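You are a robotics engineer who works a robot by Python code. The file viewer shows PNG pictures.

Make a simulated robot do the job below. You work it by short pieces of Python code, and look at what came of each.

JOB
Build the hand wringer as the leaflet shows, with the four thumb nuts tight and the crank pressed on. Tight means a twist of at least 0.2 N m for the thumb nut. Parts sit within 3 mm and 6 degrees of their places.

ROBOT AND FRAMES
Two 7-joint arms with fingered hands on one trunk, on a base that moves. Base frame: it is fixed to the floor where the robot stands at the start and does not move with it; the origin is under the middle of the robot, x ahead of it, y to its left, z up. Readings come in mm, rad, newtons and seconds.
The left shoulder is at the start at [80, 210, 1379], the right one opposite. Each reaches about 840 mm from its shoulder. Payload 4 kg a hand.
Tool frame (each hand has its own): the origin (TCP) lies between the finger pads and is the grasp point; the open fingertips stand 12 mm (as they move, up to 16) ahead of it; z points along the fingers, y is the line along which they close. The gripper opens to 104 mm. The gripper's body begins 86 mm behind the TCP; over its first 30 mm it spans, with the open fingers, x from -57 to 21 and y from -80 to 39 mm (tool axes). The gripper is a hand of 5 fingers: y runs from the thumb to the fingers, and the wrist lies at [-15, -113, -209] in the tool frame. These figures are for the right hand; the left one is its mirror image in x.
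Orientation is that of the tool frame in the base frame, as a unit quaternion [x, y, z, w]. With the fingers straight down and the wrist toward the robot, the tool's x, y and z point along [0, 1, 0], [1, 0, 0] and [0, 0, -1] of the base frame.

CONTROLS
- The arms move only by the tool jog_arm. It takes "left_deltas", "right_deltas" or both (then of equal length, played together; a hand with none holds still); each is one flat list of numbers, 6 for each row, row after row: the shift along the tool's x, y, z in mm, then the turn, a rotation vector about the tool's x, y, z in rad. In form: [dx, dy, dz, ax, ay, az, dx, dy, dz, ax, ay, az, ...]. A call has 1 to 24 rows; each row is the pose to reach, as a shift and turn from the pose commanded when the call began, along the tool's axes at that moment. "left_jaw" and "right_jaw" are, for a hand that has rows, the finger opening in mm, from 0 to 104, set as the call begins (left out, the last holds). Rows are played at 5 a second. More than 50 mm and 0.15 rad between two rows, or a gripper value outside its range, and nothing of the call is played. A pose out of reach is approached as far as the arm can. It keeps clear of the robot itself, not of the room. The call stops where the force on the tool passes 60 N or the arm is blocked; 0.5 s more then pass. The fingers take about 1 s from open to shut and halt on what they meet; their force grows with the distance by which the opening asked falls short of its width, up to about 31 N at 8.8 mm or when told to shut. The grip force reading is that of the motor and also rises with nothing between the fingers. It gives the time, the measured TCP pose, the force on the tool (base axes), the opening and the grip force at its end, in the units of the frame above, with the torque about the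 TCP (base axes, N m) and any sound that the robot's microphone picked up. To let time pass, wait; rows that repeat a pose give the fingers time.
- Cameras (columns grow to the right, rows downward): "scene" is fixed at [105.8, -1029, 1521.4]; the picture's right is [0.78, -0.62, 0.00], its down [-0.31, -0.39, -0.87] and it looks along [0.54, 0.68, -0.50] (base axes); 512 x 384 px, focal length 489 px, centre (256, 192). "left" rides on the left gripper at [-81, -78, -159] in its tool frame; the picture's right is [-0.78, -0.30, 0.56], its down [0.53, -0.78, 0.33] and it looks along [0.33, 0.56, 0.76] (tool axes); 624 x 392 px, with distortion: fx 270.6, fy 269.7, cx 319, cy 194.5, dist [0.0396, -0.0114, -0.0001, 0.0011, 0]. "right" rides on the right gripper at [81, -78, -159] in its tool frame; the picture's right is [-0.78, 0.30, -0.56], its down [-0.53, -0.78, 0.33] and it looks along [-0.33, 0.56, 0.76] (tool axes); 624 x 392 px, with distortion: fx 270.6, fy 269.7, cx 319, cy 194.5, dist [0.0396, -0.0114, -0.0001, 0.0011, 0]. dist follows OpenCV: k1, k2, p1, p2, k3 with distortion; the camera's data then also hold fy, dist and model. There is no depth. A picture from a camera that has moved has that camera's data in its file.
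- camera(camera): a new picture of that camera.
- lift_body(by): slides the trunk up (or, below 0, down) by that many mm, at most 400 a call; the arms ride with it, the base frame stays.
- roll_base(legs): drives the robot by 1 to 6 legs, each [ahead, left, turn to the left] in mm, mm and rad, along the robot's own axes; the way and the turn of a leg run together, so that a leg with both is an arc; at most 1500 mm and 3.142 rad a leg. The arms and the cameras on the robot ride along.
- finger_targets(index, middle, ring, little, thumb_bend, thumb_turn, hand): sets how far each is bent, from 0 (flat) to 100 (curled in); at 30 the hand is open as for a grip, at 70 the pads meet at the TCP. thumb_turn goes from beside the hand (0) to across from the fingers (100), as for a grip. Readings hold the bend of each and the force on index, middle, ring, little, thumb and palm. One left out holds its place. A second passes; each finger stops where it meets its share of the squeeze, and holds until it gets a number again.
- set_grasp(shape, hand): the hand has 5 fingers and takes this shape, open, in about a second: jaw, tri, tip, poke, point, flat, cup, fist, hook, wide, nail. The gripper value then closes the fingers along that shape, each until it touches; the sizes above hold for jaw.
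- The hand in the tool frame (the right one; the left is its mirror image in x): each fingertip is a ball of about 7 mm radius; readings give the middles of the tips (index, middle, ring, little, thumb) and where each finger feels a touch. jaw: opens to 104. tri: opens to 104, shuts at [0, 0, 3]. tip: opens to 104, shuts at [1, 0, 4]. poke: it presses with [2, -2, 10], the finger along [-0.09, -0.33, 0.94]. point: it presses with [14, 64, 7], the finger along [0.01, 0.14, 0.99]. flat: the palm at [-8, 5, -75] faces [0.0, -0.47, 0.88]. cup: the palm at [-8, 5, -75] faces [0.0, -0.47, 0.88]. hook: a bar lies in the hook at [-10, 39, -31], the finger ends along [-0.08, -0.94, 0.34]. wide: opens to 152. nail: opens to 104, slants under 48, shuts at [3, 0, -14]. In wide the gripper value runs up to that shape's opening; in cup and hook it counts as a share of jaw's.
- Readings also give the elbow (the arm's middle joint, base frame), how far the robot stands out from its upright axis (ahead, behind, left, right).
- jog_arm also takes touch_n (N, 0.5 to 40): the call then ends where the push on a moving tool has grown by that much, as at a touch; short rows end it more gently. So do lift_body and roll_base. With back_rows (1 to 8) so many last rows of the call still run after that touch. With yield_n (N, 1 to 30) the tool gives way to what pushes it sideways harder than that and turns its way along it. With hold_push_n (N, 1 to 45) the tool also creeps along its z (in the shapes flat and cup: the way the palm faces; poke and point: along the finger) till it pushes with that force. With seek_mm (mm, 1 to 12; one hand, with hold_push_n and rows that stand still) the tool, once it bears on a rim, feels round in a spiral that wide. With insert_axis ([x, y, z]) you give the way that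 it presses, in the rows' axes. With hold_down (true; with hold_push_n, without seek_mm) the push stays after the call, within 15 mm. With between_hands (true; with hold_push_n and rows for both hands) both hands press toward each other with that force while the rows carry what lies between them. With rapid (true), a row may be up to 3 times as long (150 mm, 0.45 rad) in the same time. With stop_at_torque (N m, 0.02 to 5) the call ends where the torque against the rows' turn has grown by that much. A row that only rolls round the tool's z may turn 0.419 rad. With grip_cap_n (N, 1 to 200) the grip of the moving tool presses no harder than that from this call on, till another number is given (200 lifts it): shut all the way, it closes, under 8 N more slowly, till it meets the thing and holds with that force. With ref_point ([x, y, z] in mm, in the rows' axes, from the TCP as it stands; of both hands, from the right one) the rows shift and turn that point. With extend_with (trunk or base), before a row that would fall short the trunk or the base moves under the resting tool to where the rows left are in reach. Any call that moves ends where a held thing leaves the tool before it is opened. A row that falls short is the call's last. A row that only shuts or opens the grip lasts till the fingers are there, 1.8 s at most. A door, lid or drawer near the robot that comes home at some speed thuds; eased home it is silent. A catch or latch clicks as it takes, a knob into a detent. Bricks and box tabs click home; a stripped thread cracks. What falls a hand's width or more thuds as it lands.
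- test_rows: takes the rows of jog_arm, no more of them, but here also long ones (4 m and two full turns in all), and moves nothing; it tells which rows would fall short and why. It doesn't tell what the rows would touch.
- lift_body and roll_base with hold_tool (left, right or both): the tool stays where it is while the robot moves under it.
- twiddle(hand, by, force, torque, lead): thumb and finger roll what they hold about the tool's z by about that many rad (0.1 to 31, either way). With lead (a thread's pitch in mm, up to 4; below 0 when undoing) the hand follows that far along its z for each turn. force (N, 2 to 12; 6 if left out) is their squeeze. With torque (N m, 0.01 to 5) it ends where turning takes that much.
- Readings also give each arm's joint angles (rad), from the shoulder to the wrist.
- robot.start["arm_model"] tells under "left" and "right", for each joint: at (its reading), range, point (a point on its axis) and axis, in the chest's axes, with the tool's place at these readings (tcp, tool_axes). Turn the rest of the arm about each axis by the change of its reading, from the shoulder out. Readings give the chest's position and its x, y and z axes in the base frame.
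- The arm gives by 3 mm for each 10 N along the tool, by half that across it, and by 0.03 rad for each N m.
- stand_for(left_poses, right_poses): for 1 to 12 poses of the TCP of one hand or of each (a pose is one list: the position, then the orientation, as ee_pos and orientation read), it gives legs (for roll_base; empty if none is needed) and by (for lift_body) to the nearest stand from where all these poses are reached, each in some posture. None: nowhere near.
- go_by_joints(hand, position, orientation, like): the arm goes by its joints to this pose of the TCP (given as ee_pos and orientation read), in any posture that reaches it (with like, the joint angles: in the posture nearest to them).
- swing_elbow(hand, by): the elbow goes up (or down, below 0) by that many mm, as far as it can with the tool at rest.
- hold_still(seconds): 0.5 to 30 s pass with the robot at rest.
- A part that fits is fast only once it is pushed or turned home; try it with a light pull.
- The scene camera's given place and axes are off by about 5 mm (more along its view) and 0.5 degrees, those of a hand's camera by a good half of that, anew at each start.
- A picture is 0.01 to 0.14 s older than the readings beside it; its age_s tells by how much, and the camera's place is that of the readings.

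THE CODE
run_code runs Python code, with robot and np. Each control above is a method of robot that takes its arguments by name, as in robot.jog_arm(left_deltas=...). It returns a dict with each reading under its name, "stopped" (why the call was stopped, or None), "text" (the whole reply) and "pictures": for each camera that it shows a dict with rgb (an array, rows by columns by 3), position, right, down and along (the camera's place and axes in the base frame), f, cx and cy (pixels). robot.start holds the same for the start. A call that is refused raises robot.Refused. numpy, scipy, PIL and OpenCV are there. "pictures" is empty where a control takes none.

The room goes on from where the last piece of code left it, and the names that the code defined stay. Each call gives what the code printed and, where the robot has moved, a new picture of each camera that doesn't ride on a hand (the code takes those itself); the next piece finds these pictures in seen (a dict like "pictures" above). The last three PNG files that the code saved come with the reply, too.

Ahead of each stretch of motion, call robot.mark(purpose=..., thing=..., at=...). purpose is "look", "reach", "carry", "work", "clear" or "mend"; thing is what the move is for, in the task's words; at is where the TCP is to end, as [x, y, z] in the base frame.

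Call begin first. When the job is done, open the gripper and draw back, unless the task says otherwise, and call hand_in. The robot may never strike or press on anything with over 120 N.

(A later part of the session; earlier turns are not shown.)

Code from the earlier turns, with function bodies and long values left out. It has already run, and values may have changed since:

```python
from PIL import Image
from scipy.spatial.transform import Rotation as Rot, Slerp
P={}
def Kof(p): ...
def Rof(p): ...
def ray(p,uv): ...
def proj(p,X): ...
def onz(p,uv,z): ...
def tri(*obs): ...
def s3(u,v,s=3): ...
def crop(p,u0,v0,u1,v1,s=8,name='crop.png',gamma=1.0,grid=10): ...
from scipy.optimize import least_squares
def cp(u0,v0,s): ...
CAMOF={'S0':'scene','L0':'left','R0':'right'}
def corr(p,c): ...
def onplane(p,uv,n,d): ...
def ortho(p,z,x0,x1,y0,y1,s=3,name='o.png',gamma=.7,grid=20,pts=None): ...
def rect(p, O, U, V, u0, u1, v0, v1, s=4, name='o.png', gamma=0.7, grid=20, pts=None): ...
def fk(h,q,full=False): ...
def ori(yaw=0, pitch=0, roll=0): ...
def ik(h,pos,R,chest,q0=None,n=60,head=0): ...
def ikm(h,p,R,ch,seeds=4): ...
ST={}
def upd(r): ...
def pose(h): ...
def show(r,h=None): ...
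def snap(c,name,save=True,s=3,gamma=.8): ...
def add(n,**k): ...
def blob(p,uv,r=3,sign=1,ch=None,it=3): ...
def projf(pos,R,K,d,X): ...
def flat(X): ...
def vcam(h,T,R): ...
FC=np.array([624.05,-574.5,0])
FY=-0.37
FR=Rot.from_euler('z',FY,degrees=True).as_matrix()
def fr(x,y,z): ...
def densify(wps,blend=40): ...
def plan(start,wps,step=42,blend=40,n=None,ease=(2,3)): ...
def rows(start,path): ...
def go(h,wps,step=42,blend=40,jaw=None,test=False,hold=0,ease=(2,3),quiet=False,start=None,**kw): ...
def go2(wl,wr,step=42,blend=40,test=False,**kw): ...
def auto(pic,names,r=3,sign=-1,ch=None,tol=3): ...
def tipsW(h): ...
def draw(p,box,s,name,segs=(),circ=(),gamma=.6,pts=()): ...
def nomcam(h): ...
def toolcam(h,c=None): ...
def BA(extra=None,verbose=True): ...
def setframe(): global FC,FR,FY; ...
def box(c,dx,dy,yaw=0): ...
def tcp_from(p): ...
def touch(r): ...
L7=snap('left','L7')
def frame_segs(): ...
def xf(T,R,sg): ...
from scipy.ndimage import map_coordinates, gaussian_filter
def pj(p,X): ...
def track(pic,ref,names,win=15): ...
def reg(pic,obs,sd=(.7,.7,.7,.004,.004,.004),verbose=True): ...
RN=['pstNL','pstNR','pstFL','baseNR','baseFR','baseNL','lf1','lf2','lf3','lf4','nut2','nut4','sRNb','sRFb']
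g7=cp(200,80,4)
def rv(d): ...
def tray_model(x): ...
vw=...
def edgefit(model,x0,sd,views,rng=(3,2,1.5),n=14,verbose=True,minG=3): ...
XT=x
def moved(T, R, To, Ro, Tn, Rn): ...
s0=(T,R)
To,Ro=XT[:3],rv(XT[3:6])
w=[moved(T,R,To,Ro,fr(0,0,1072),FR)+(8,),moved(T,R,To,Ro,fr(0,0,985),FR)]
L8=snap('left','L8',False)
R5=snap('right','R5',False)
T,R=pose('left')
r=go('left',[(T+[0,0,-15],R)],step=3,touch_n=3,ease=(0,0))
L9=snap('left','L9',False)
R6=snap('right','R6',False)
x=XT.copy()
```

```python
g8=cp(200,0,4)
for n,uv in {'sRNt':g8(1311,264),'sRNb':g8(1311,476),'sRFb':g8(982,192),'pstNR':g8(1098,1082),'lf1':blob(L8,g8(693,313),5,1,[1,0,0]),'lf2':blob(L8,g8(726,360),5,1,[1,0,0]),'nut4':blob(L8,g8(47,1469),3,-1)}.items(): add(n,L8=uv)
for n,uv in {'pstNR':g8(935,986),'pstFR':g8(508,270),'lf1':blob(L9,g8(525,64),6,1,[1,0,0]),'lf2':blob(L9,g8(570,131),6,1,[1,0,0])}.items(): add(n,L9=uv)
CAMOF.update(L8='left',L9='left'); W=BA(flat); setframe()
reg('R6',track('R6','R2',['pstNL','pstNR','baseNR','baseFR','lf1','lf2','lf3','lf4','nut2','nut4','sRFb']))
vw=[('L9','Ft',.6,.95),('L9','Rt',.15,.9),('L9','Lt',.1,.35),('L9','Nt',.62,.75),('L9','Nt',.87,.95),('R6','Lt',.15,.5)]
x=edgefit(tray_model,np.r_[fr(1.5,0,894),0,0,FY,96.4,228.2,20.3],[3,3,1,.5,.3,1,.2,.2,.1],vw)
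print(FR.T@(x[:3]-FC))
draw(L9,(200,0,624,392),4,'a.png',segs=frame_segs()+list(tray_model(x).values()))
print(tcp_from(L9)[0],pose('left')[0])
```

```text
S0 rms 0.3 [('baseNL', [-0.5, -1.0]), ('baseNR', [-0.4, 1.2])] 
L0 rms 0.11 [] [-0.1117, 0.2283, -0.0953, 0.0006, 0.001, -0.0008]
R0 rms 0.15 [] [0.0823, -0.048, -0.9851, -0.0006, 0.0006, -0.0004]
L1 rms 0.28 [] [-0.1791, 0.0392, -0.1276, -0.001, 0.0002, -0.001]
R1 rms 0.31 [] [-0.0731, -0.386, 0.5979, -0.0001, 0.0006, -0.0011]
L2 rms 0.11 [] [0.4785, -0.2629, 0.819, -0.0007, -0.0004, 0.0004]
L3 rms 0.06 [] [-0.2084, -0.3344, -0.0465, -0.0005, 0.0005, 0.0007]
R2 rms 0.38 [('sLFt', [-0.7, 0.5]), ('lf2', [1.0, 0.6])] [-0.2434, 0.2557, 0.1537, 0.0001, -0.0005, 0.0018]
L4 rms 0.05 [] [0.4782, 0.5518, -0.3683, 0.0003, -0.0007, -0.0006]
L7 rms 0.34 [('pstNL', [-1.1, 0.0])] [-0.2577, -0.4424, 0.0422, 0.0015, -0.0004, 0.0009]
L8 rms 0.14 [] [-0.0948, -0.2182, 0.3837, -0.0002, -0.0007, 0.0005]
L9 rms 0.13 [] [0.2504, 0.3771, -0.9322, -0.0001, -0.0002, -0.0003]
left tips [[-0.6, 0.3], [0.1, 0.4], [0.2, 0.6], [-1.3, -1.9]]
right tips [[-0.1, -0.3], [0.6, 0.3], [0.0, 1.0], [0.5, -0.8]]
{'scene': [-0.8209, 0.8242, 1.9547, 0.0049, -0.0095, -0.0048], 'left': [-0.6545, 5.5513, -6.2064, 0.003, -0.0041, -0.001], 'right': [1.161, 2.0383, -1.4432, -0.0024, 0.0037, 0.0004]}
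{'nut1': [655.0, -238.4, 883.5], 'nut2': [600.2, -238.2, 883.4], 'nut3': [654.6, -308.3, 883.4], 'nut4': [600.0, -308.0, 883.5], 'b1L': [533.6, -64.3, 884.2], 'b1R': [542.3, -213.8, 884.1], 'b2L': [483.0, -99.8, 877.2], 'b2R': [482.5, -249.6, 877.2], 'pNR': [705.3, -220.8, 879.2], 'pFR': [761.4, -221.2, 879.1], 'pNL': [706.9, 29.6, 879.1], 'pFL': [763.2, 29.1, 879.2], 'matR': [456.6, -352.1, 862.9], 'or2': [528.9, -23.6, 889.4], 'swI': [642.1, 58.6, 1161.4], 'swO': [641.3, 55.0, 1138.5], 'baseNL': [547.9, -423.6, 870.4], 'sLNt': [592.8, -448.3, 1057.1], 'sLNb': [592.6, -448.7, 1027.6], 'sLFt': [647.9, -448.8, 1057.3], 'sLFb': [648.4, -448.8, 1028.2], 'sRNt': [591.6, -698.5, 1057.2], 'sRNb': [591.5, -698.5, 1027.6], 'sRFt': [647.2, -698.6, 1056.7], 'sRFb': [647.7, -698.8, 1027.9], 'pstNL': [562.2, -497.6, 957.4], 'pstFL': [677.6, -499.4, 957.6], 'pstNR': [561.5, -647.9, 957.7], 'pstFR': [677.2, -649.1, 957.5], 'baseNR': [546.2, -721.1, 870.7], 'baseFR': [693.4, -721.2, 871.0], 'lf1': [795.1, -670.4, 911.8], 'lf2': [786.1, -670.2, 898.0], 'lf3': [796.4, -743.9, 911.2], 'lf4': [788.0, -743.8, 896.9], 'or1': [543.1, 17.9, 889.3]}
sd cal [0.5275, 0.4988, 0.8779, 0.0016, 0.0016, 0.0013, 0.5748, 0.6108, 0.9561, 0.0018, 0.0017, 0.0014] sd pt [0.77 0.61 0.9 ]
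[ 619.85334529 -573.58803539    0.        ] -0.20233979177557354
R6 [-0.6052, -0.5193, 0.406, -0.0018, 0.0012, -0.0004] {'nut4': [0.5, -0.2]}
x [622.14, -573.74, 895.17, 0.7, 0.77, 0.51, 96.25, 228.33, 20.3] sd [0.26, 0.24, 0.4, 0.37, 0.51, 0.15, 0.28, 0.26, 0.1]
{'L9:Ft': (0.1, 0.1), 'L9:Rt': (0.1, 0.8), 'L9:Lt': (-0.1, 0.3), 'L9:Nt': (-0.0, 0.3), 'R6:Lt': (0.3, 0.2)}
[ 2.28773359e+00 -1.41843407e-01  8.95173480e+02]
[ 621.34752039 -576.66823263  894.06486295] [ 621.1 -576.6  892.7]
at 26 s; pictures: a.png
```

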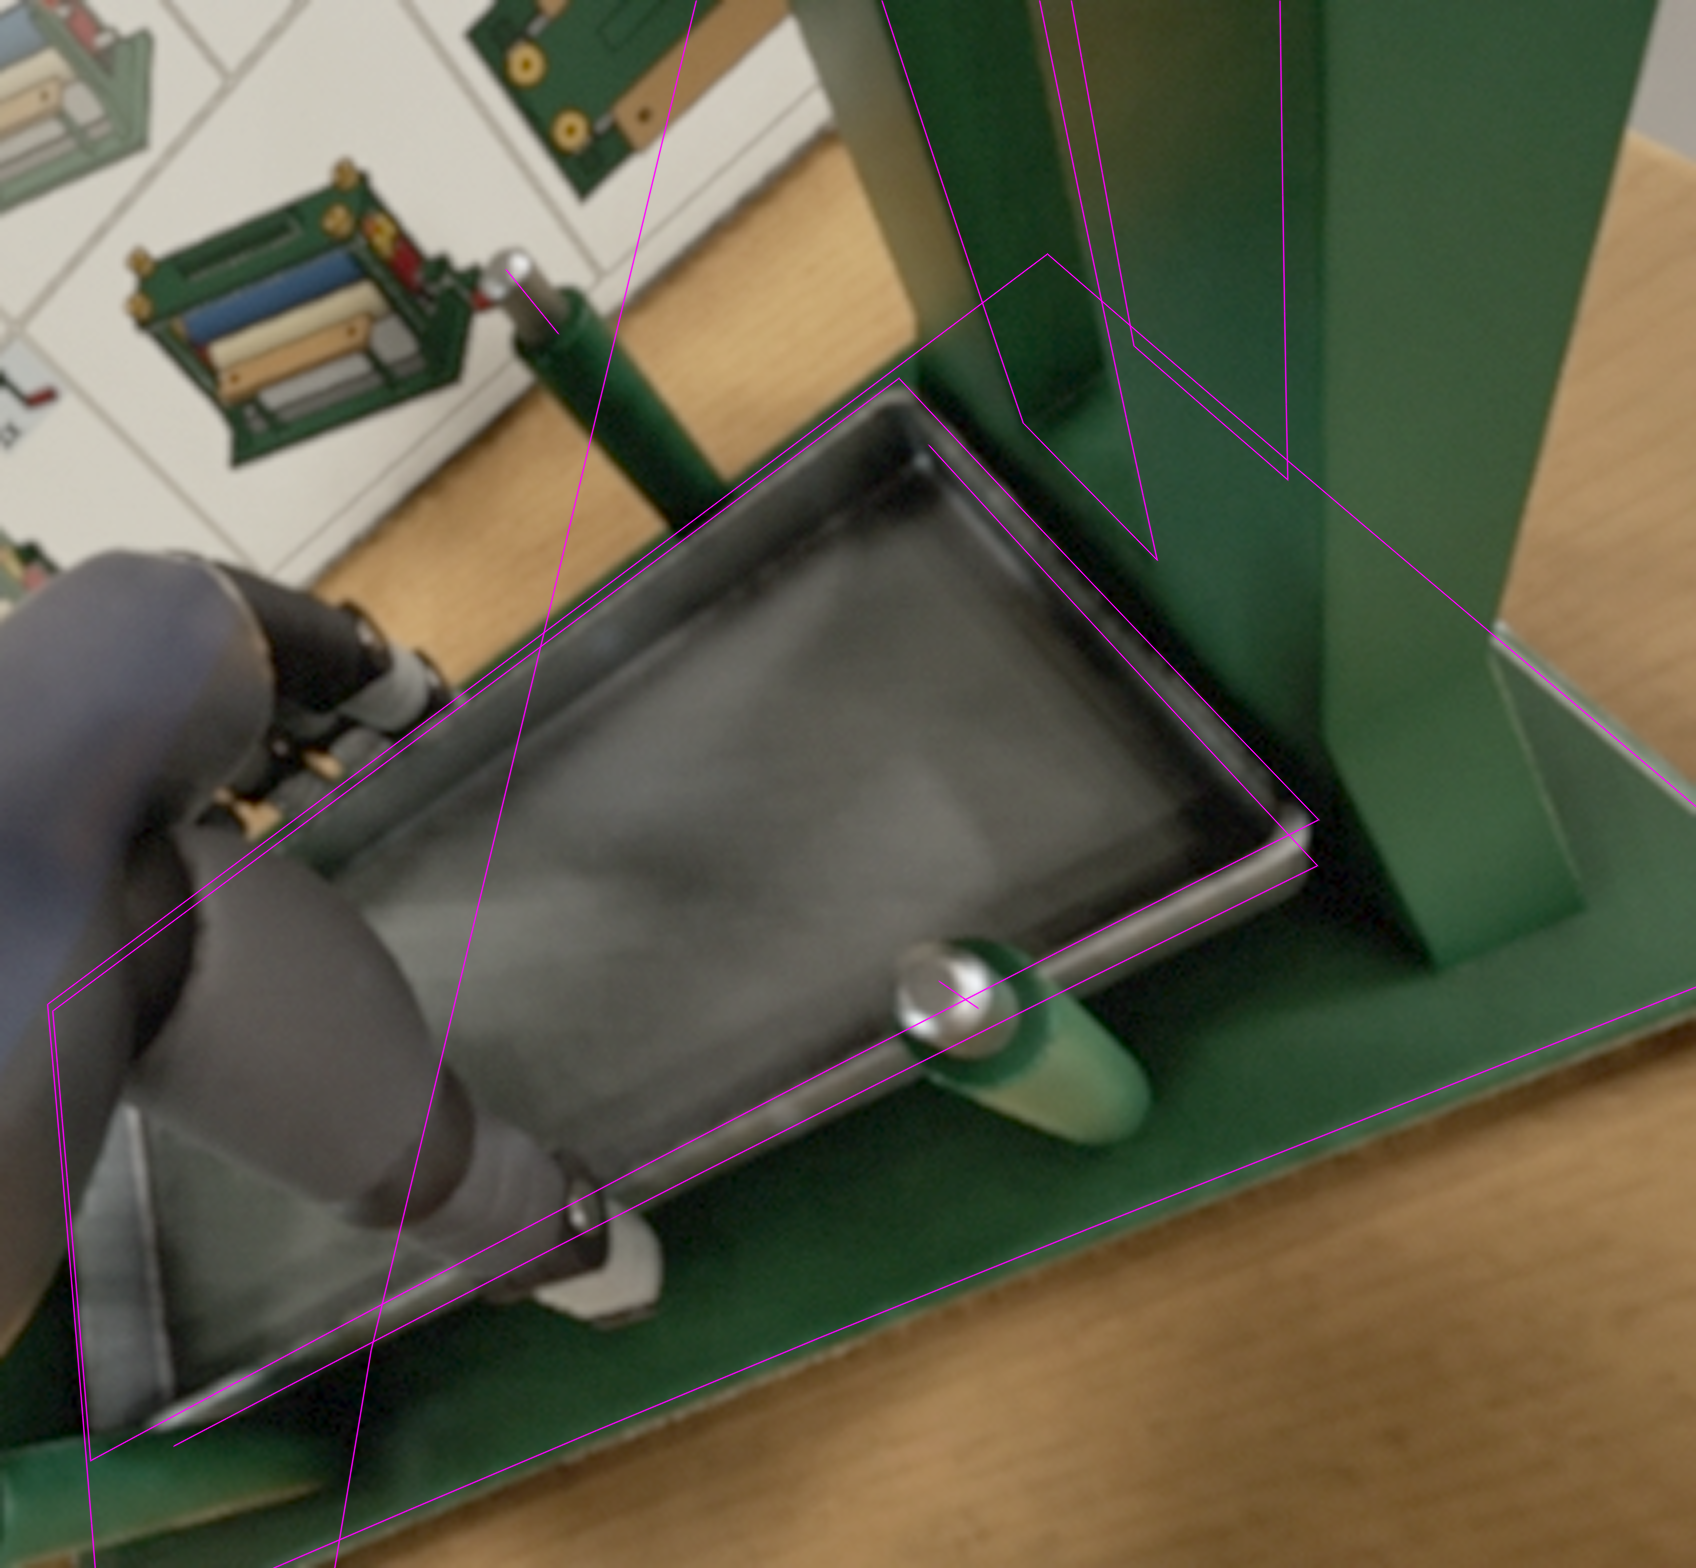

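```python
robot.mark(purpose='clear',thing='drip tray',at=[600,-570,1000])
T,R=pose('left')
r=go('left',[(T+[-1.2,0,-1],R)],step=2,ease=(0,0),quiet=True)
r=upd(robot.jog_arm(left_deltas=[0.]*6*2,left_jaw=104)); show(r,'left'); touch(r)
Rb=ori(-40,0,45); B1=np.array([498,24,880.])
pre=B1-Rb[:,2]*85+[0,0,10]
T,R=pose('left')
w=[(T+[0,0,115],R,50),([490,-520,1010],ori(-5,0,10),60),([470,-300,1010],ori(-20,0,25),80),(pre,Rb)]
p=go('left',w,test=True)
print(pre)
```

```text
t 31.8 stopped: None
  left pos [619.4, -576.1, 891.3] F [-0.5, 0.4, 0.1] T [0.01, -0.01, 0.0] w 99.4 gf 0.1 ff [0.1, 0.0, 0.0, 0.0, 0.1, 0.0] elbow [310.1, -353.0, 1018.0]
   [] 
20 rows; left hand would fall short: row 14, 15, 16, 17, 18, 19, 20 (row 14: the arm would meet the robot's body; short by 38.0 mm and 0.07 rad; another posture of the arm reaches the last pose; with extend_with the robot looks for a place from which the rows are in reach)
left fingertips at the last pose, as now bent (base frame): [[502.0, -62.0, 944.0], [510.0, -52.0, 955.0], [516.0, -45.0, 970.0], [510.0, -44.0, 992.0], [413.0, 17.0, 949.0]]
[459.3658444  -22.04239374 950.1040764 ]
at 32 s; pictures: scene
```

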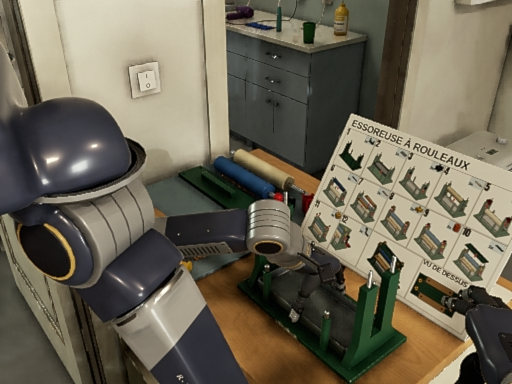

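```python
def chest(): return np.array(ST['chest position'])
def sim(h,path,every=2):
    q=np.array(ST[h+'_joint angles']); out=[]
    for i,(p,R) in enumerate(path):
        q,e,m,el=ik(h,p,R,chest(),q,n=15,head=-0.004)
        if i%every==0 or i==len(path)-1: out.append((i,p.round().tolist(),int(e),round(float(m),2),el.round().tolist()))
    for o in out: print(o)
    return q
T,R=pose('left')
pre=B1-Rb[:,2]*45+[0,0,25]
w=[(T+[0,0,195],R,70),([620,-380,1092],ori(-5,0,5),80),([590,-100,1020],ori(-25,0,25),80),(pre,Rb)]
p=go('left',w,test=True); q=sim('left',p); print(q.round(2),ST['left_joint angles'])
```

```text
23 rows; every row is in reach
left fingertips at the last pose, as now bent (base frame): [[520.0, -40.0, 931.0], [528.0, -31.0, 942.0], [534.0, -23.0, 956.0], [529.0, -22.0, 979.0], [431.0, 38.0, 936.0]]
(0, [619.0, -576.0, 905.0], 0, 0.62, [312.0, -356.0, 1020.0])
(2, [619.0, -576.0, 971.0], 0, 0.48, [317.0, -379.0, 1039.0])
(4, [619.0, -570.0, 1051.0], 0, 0.37, [314.0, -418.0, 1077.0])
(6, [620.0, -506.0, 1088.0], 0, 0.37, [290.0, -440.0, 1096.0])
(8, [619.0, -426.0, 1090.0], 0, 0.45, [273.0, -454.0, 1113.0])
(10, [616.0, -346.0, 1082.0], 0, 0.53, [273.0, -464.0, 1133.0])
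(12, [608.0, -269.0, 1063.0], 0, 0.5, [291.0, -467.0, 1148.0])
(14, [600.0, -192.0, 1044.0], 0, 0.4, [335.0, -457.0, 1157.0])
(16, [583.0, -118.0, 1020.0], 0, 0.35, [384.0, -421.0, 1136.0])
(18, [543.0, -59.0, 985.0], 0, 0.3, [356.0, -357.0, 1041.0])
(20, [497.0, -18.0, 951.0], 0, 0.33, [298.0, -323.0, 997.0])
(22, [478.0, -0.0, 937.0], 0, 0.28, [309.0, -317.0, 997.0])
[-0.87  0.46  2.29  2.18  0.62 -1.68 -2.34] [-1.052, 0.693, 0.237, 1.117, -0.642, -1.361, 0.822]
at 32 s; pictures: scene
```

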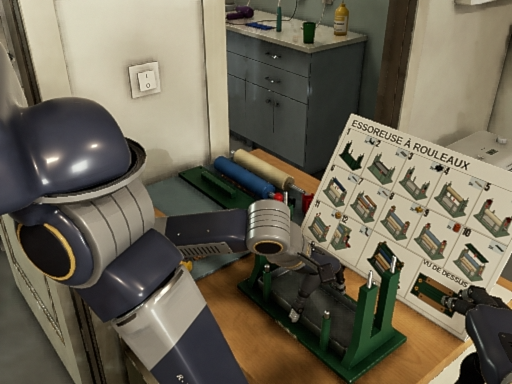

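```python
T,R=pose('left')
r=go('left',[(T+[0,0,170],R)],step=42)
r=upd(robot.set_grasp(shape='tip',hand='left')); print(r['left_fingertips'],r['left_bend'],r['left_grip_width'])
L10=snap('left','L10');R7=snap('right','R7',False);S5=snap('scene','S5',False)
reg('R7',track('R7','R2',['pstNL','pstNR','baseNR','baseFR','lf1','lf2','lf3','lf4','nut2','nut4','sRFb','sRNb']))
vw=[('L10','Ft',.6,.95),('L10','Rt',.15,.9),('L10','Nb',.62,.75),('S5','Ft',.3,.6),('S5','Lt',.3,.9),('R7','Lt',.15,.9),('R7','Ft',.05,.5)]
x=np.r_[fr(0,0,893.5),0,0,FY,96.4,228.2,20.3]
draw(L10,(200,80,624,392),4,'a.png',segs=frame_segs()+list(tray_model(x).values()))
draw(R7,(70,0,290,295),5,'b.png',segs=list(tray_model(x).values()))
```

```text
t 33.6 stopped: None
  left pos [618.8, -575.4, 1062.6] F [-0.2, -0.3, -0.2] T [0.04, -0.03, 0.02] w 99.4 gf 0.0 ff [0.0, 0.0, 0.0, 0.0, 0.0, 0.1] elbow [341.6, -401.3, 1076.4]
  err [-0.6  0.7  1.3] [0. 0. 0.]
[[-0.2, 58.1, 2.1], [9.1, -2.8, -42.1], [26.1, -6.3, -51.9], [36.2, -9.3, -56.6], [-0.4, -59.5, 2.1]] [30.0, 90.0, 93.0, 93.0, 30.0, 97.0] 103.7
R7 [-1.0217, -0.8234, 0.2975, -0.0019, 0.0007, 0.0005] {}
at 35 s; pictures: scene, left.png, a.png, b.png
```

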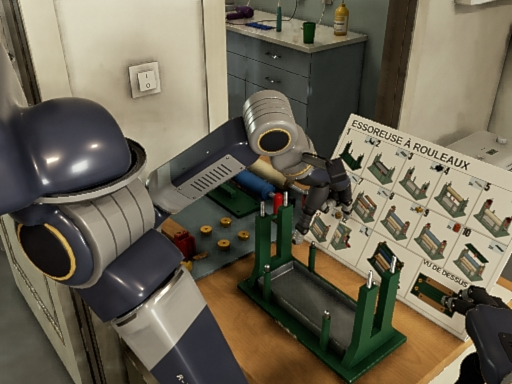

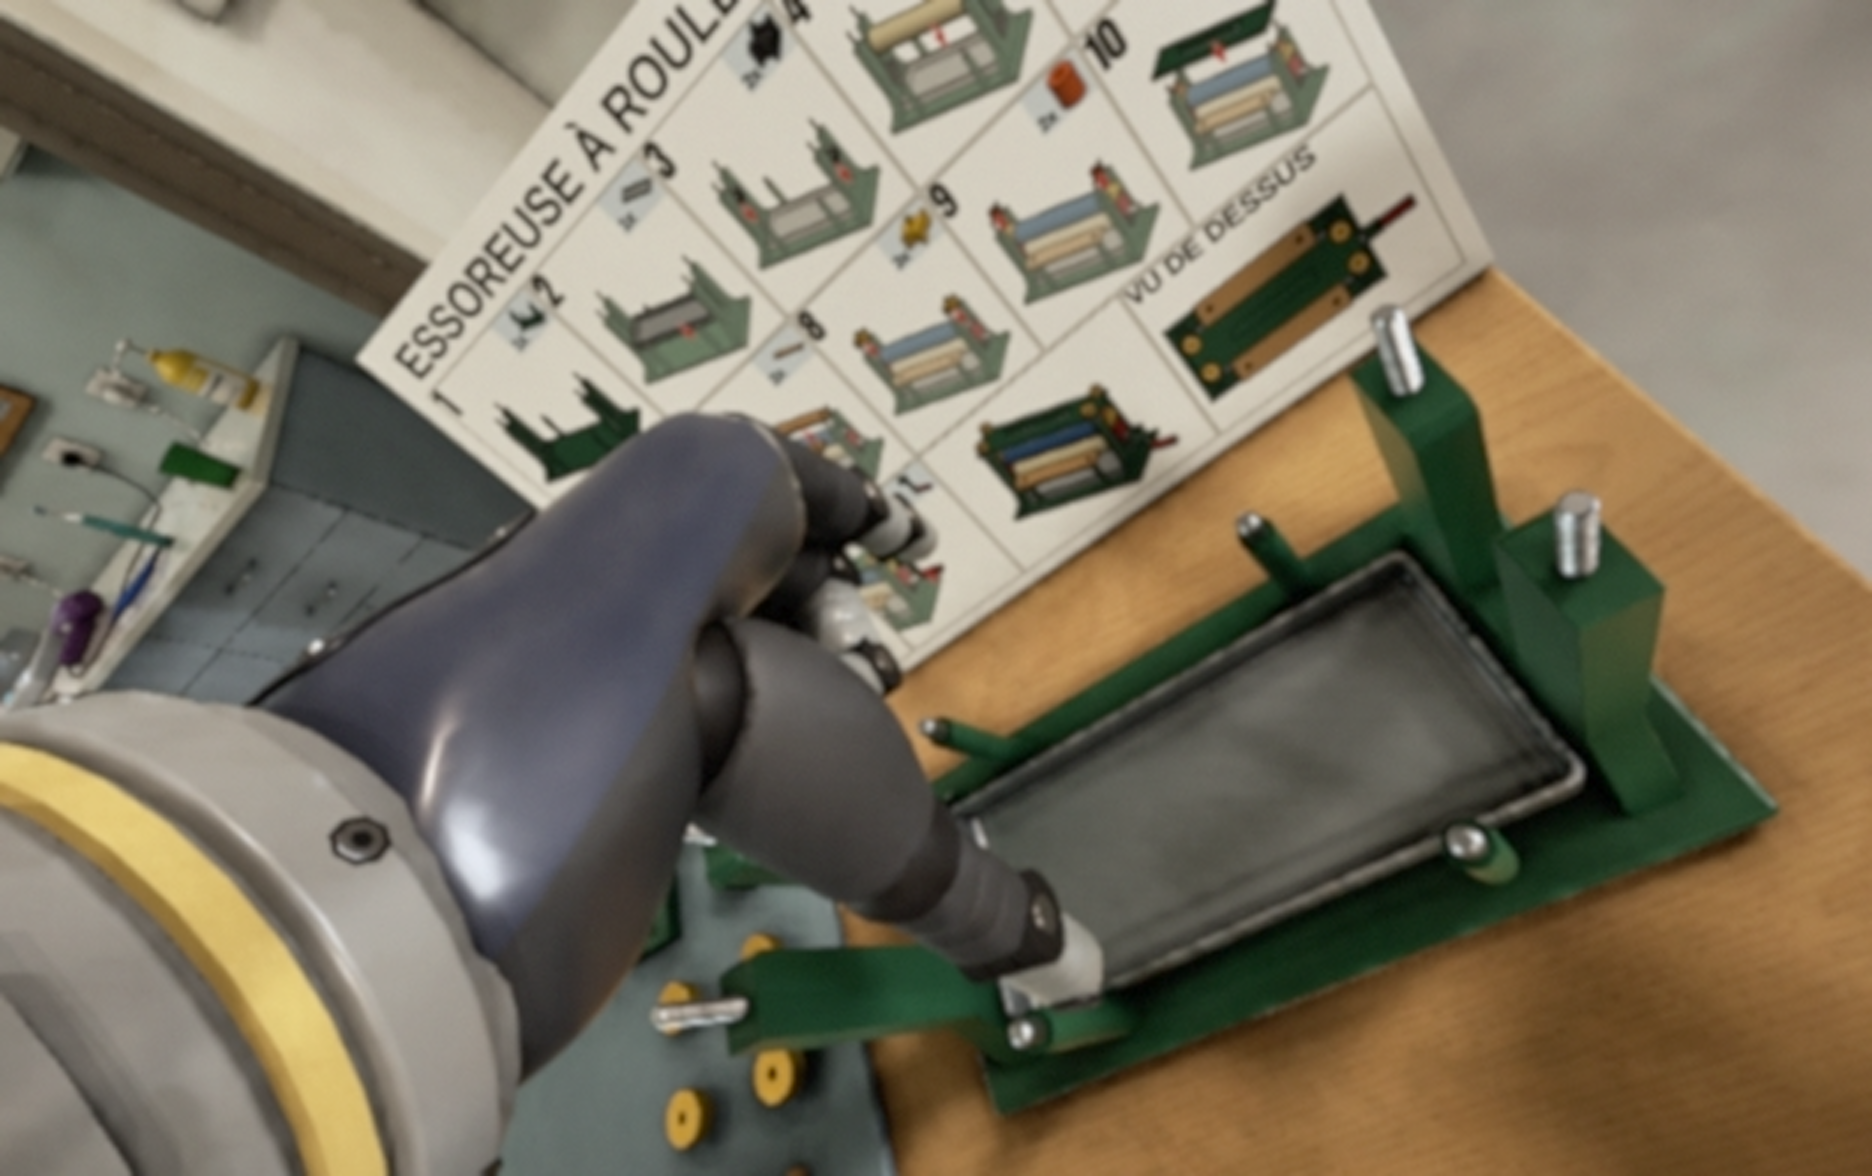

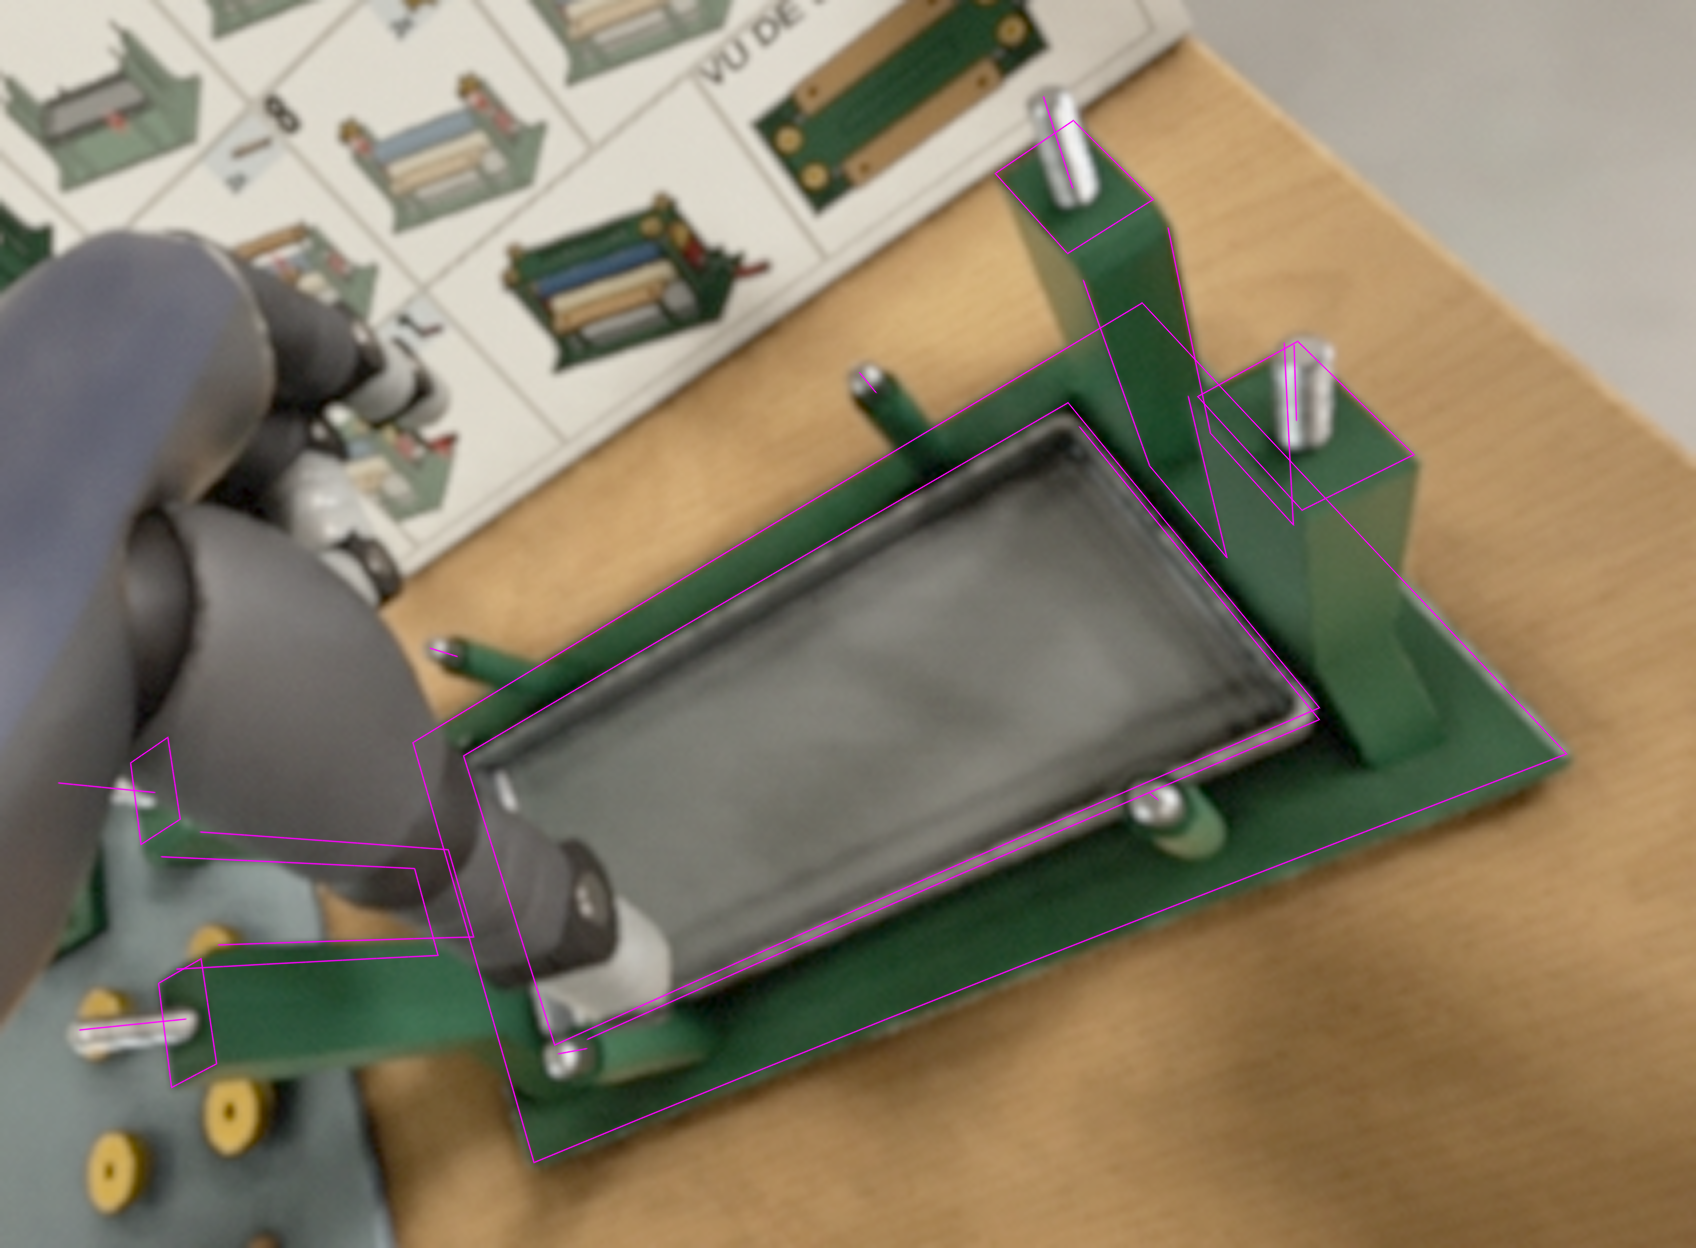

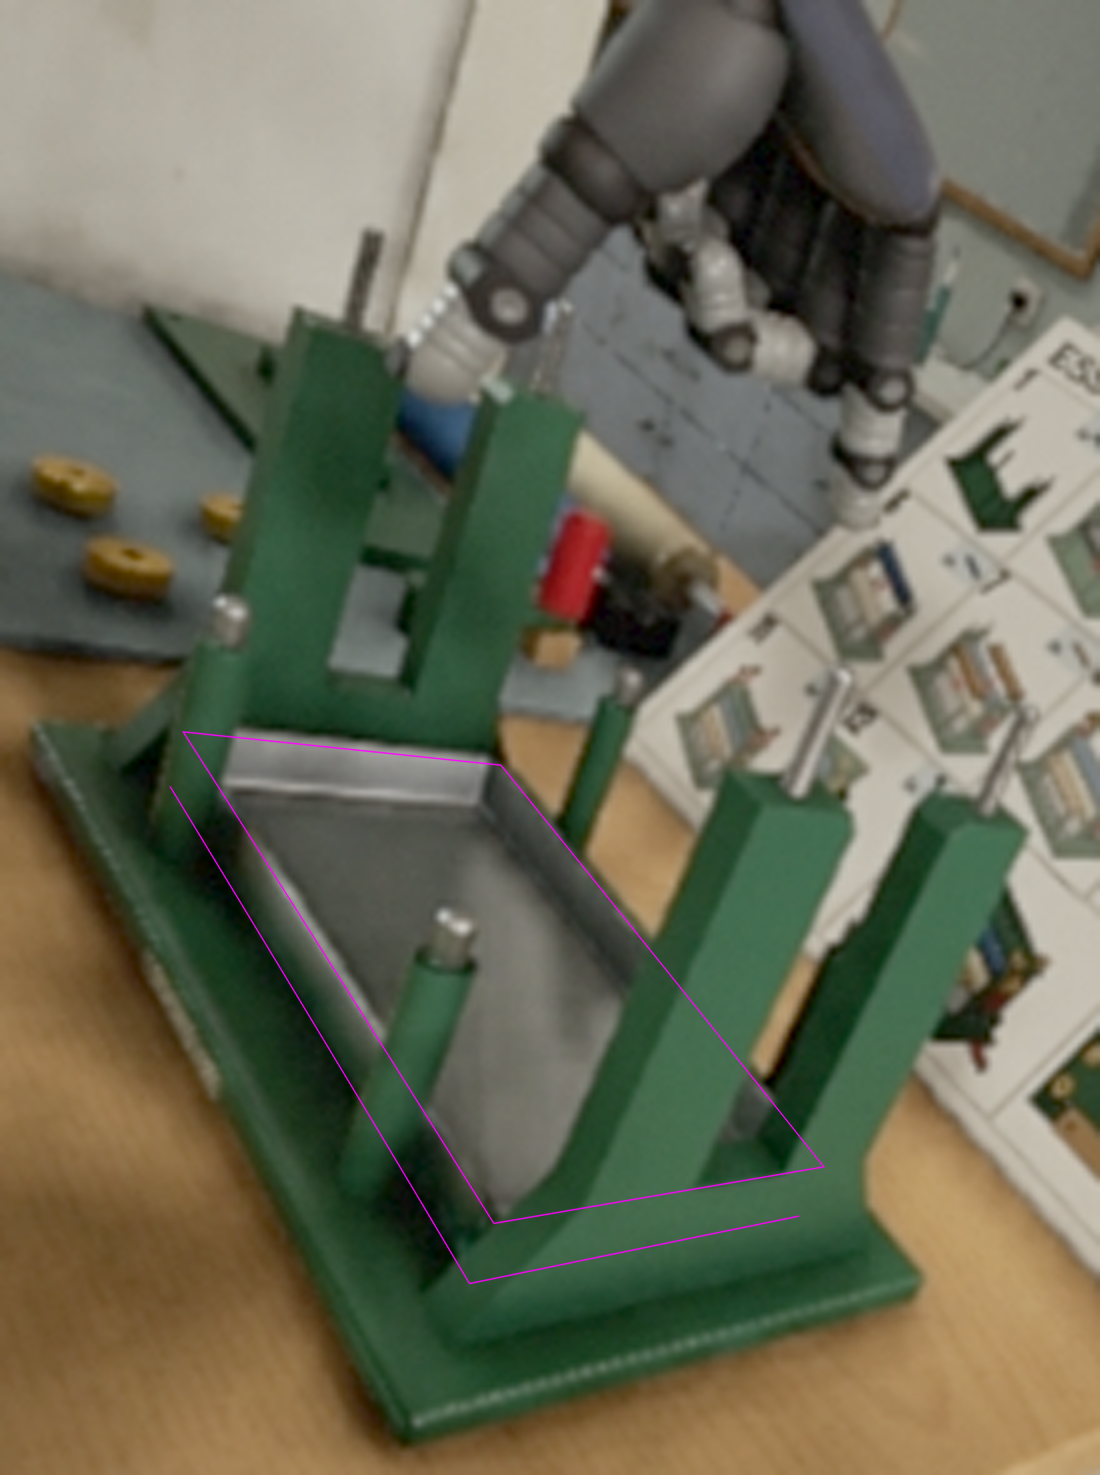

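```python
robot.mark(purpose='reach',thing='black bearing block',at=[490,15,880])
r=upd(robot.finger_targets(index=55,middle=15,ring=15,little=15,thumb_bend=55,hand='left')); print(r['left_fingertips'],r['left_bend'],r['left_grip_width'],r['left_shape'])
L11=snap('left','L11');R8=snap('right','R8',False);S6=snap('scene','S6',False)
reg('R8',track('R8','R2',['pstNL','pstNR','baseNR','baseFR','lf1','lf2','lf3','lf4','nut2','nut4','sRFb','sRNb']))
T,R=pose('left')
a=rect(R8,T,R[:,1],-R[:,2],-80,130,-20,120,5,None,grid=10,gamma=.55); b=rect(S6,T,R[:,1],-R[:,2],-80,130,-20,120,5,None,grid=10,gamma=.55)
Image.fromarray(np.vstack([a,b])).save('a.png')
```

```text
[[-7.0, 43.5, 7.0], [10.5, 2.8, -28.0], [27.5, -1.5, -37.5], [38.4, -4.4, -43.6], [-4.8, -28.5, 3.1]] [40.0, 82.0, 84.0, 85.0, 48.0, 98.0] 57.7 fingers
R8 [-0.9672, -0.7595, 0.2372, -0.0021, 0.0007, 0.0006] {}
at 36 s; pictures: scene, left.png, a.png
```

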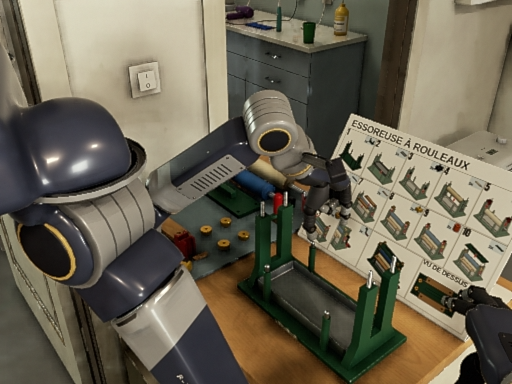

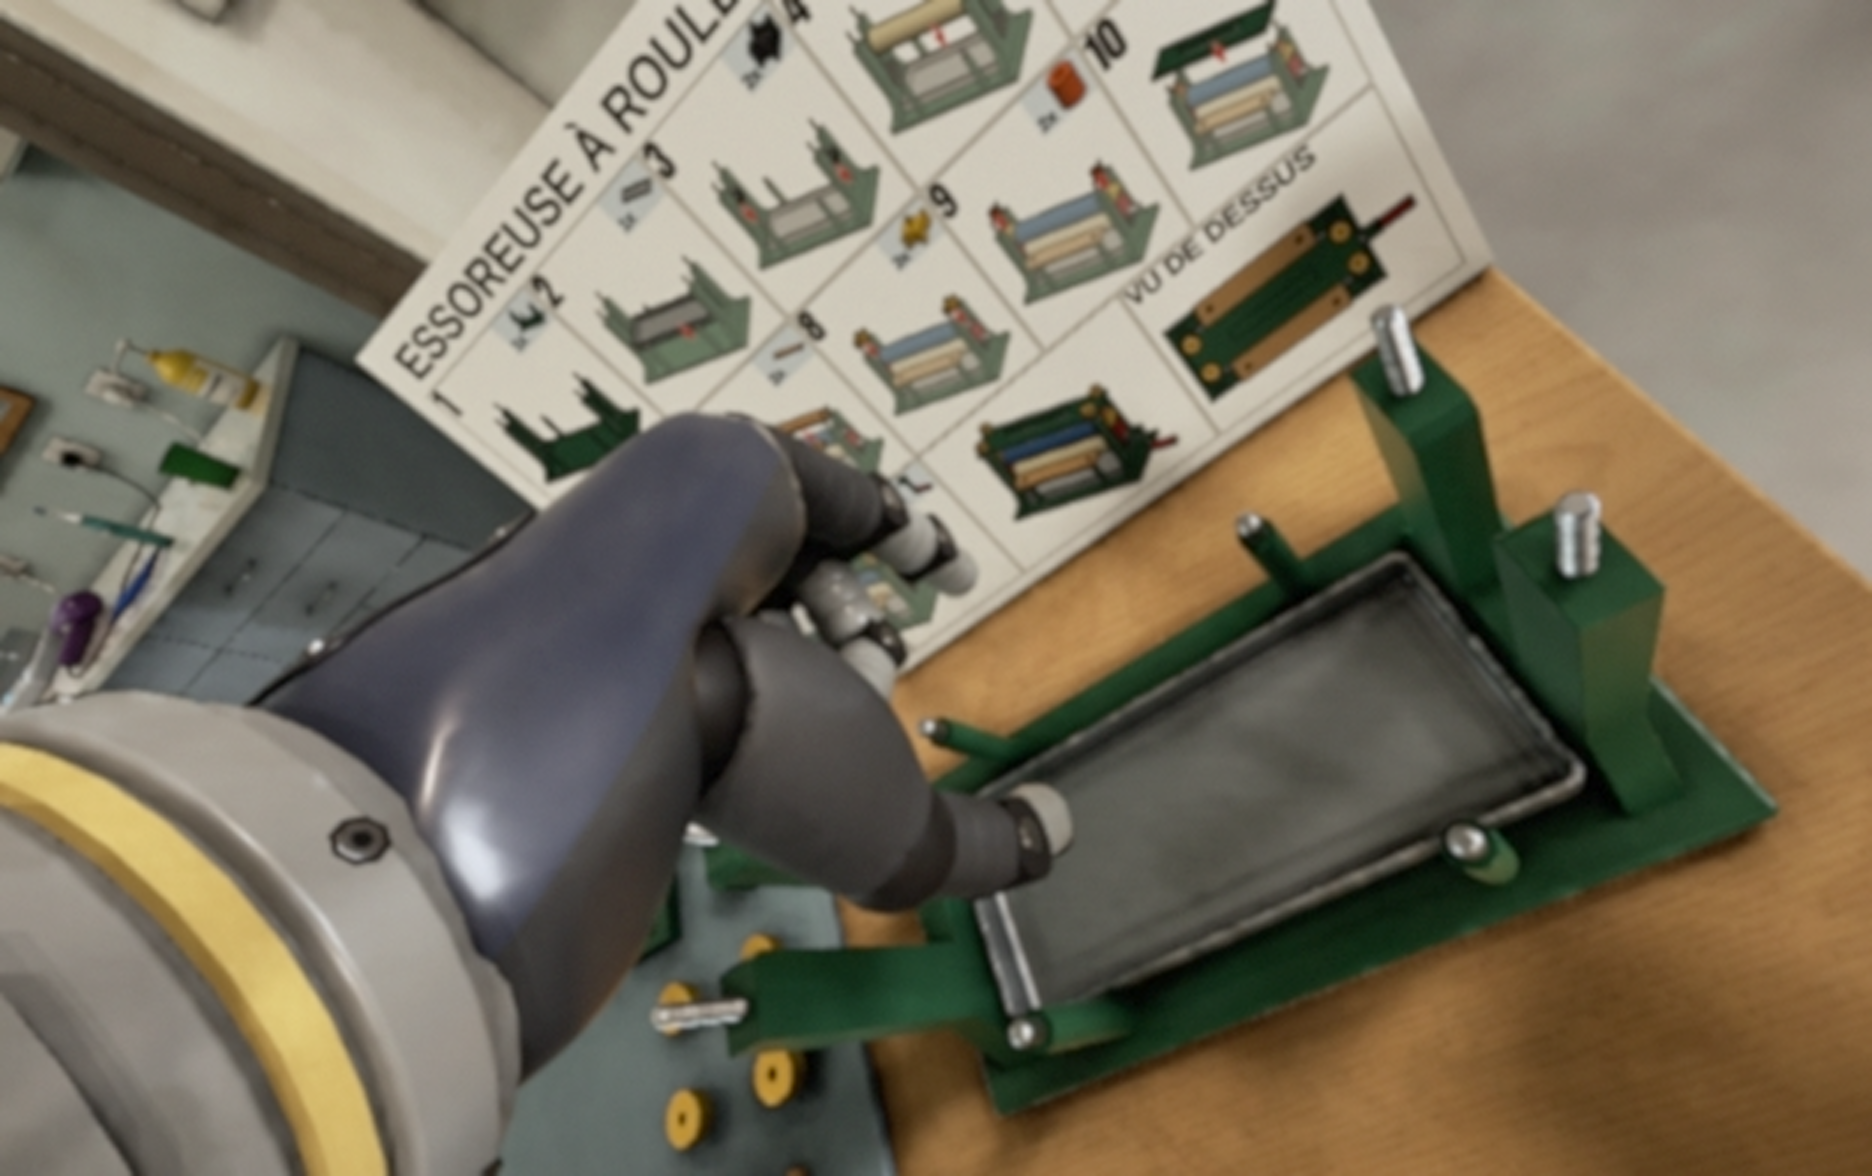

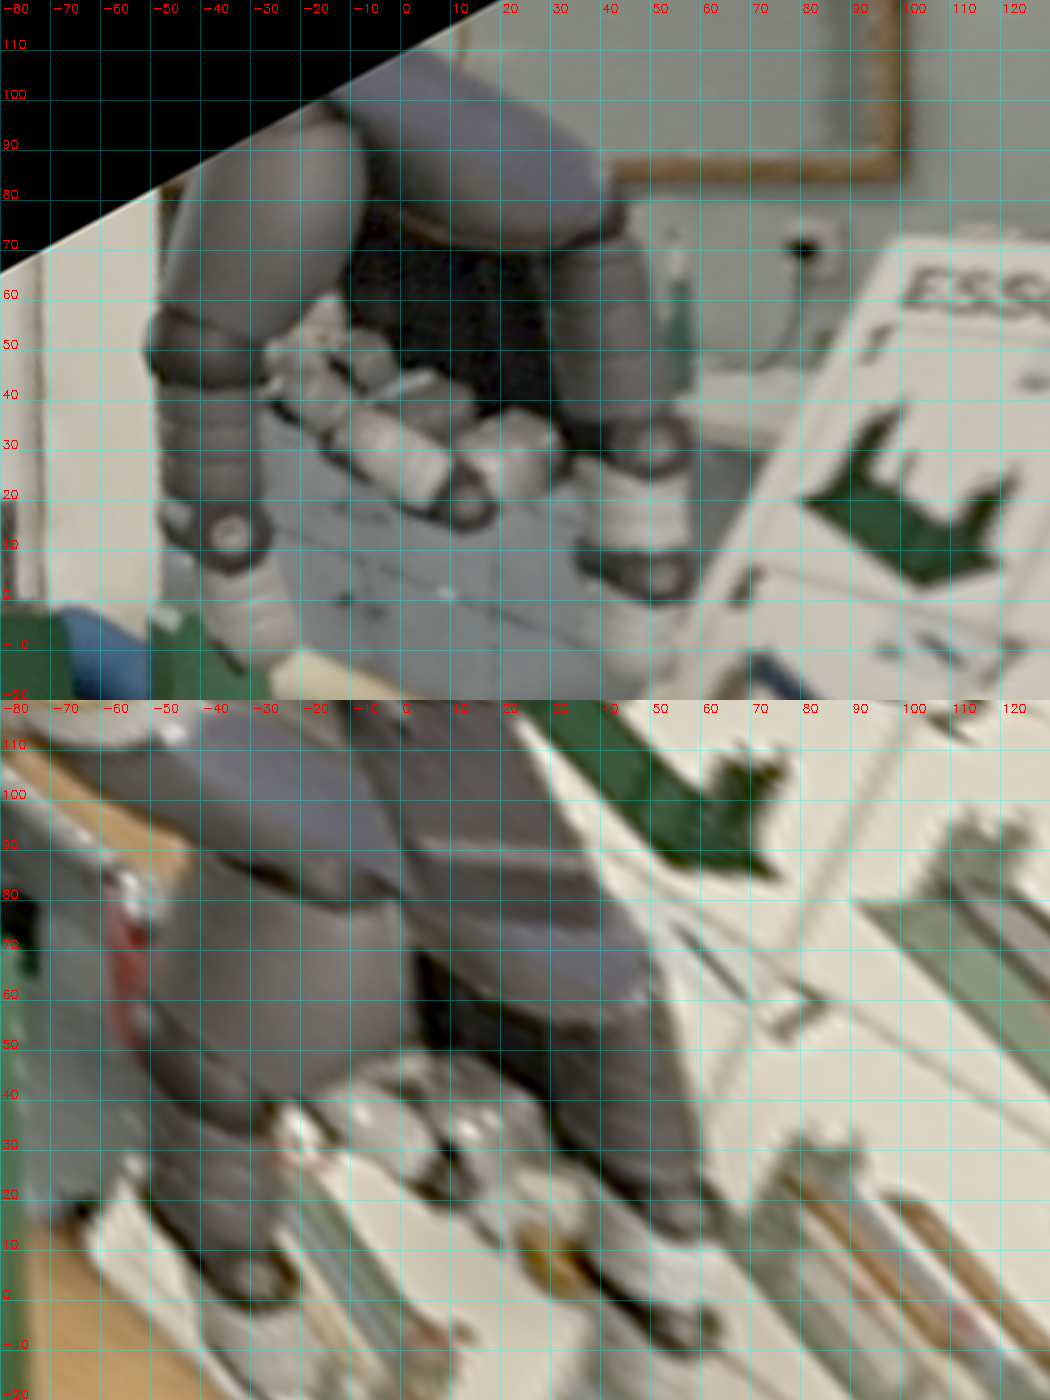

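```python
print(r['text'][:900]); print(r['stopped'])
L11=snap('left','L11',False);R8=snap('right','R8',False)
T,R=pose('left')
rect(R8,T,R[:,1],-R[:,2],-80,130,-20,120,5,'a.png',grid=10,gamma=.55);
```

```text
clock: 35.8
left_ee_pos: [620.0, -576.2, 1062.0]
left_orientation: [0.709, 0.705, 0.008, -0.008]
left_ft_force: [0.1, 0.2, 0.0]
left_mean force: [-0.01, 0.05, 0.19]
left_wrist_torque: [-0.03, -0.03, 0.02]
left_grip_width: 57.7
left_gripper_force: 0.0
left_shape: fingers
left_bend: [40.0, 82.0, 84.0, 85.0, 48.0, 98.0]
left_finger forces: [0.0, 0.0, 0.0, 0.0, 0.0, 0.0]
left_fingertips: [[-7.0, 43.5, 7.0], [10.5, 2.8, -28.0], [27.5, -1.5, -37.5], [38.4, -4.4, -43.6], [-4.8, -28.5, 3.1]]
left_joint angles: [-1.033, 0.976, 0.19, 1.264, -0.667, -1.731, 0.604]
left_elbow: [342.5, -401.0, 1074.1]
right_ee_pos: [560.2, -853.2, 1052.5]
right_orientation: [0.388, 0.868, 0.307, 0.039]
right_ft_force: [0.0, 0.3, 0.7]
right_mean force: [0.27, 0.15, -0.02]
right_wrist_torque: [0.01, 0.0, -0.01]
right_grip_width: 103.5
right_gripper_force: 0.1
right_shape: jaw
right_bend: [30.0, 30.0, 30.0, 30.0, 30.0, 
None
at 36 s; pictures: a.png
```

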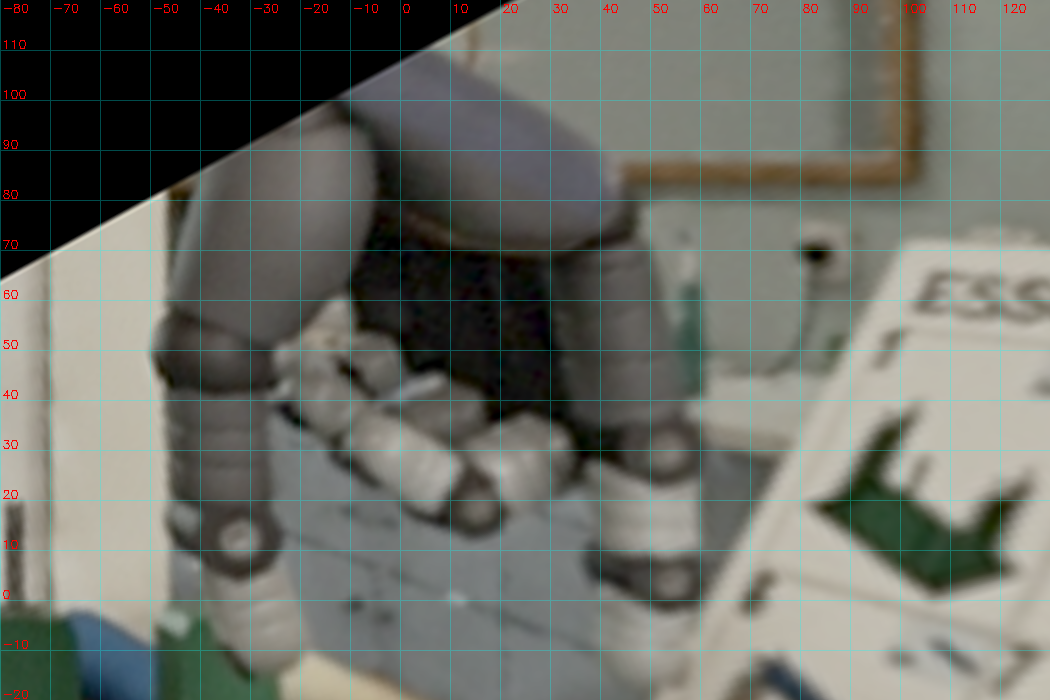

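```python
T,R=pose('left')
pre=B1-Rb[:,2]*45+[0,0,30]
w=[([620,-540,1098],R,30),([620,-380,1098],ori(-5,0,5),80),([590,-100,1025],ori(-25,0,25),80),(pre,Rb)]
p=go('left',w,test=True)
r=go('left',w); print(r['left_fingertips'],r['left_bend'],r['left_grip_width'],r['left_joint angles'])
L12=snap('left','L12',gamma=.6)
```

```text
19 rows; every row is in reach
left fingertips at the last pose, as now bent (base frame): [[508.0, -28.0, 932.0], [469.0, -13.0, 968.0], [469.0, -5.0, 987.0], [469.0, -2.0, 999.0], [452.0, 16.0, 936.0]]
t 40.9 stopped: None
  left pos [474.9, -0.4, 941.5] F [-0.4, 0.4, 0.2] T [-0.01, 0.0, -0.03] w 48.7 gf 0.2 ff [0.0, 0.1, 0.0, 0.0, 0.0, 0.0] elbow [78.7, -211.5, 993.6]
  err [-2.6 -0.  -0.3] [ 0.03 -0.12  0.49]
[[-7.2, 34.6, 7.3], [11.2, 70.9, -0.4], [28.0, 59.6, -4.8], [43.7, 47.2, -20.2], [-4.8, -27.7, 3.7]] [46.0, 23.0, 31.0, 44.0, 49.0, 98.0] 48.7 [0.031, -0.468, 0.846, 2.196, 0.963, -1.075, -1.747]
at 41 s; pictures: scene, left.png
```

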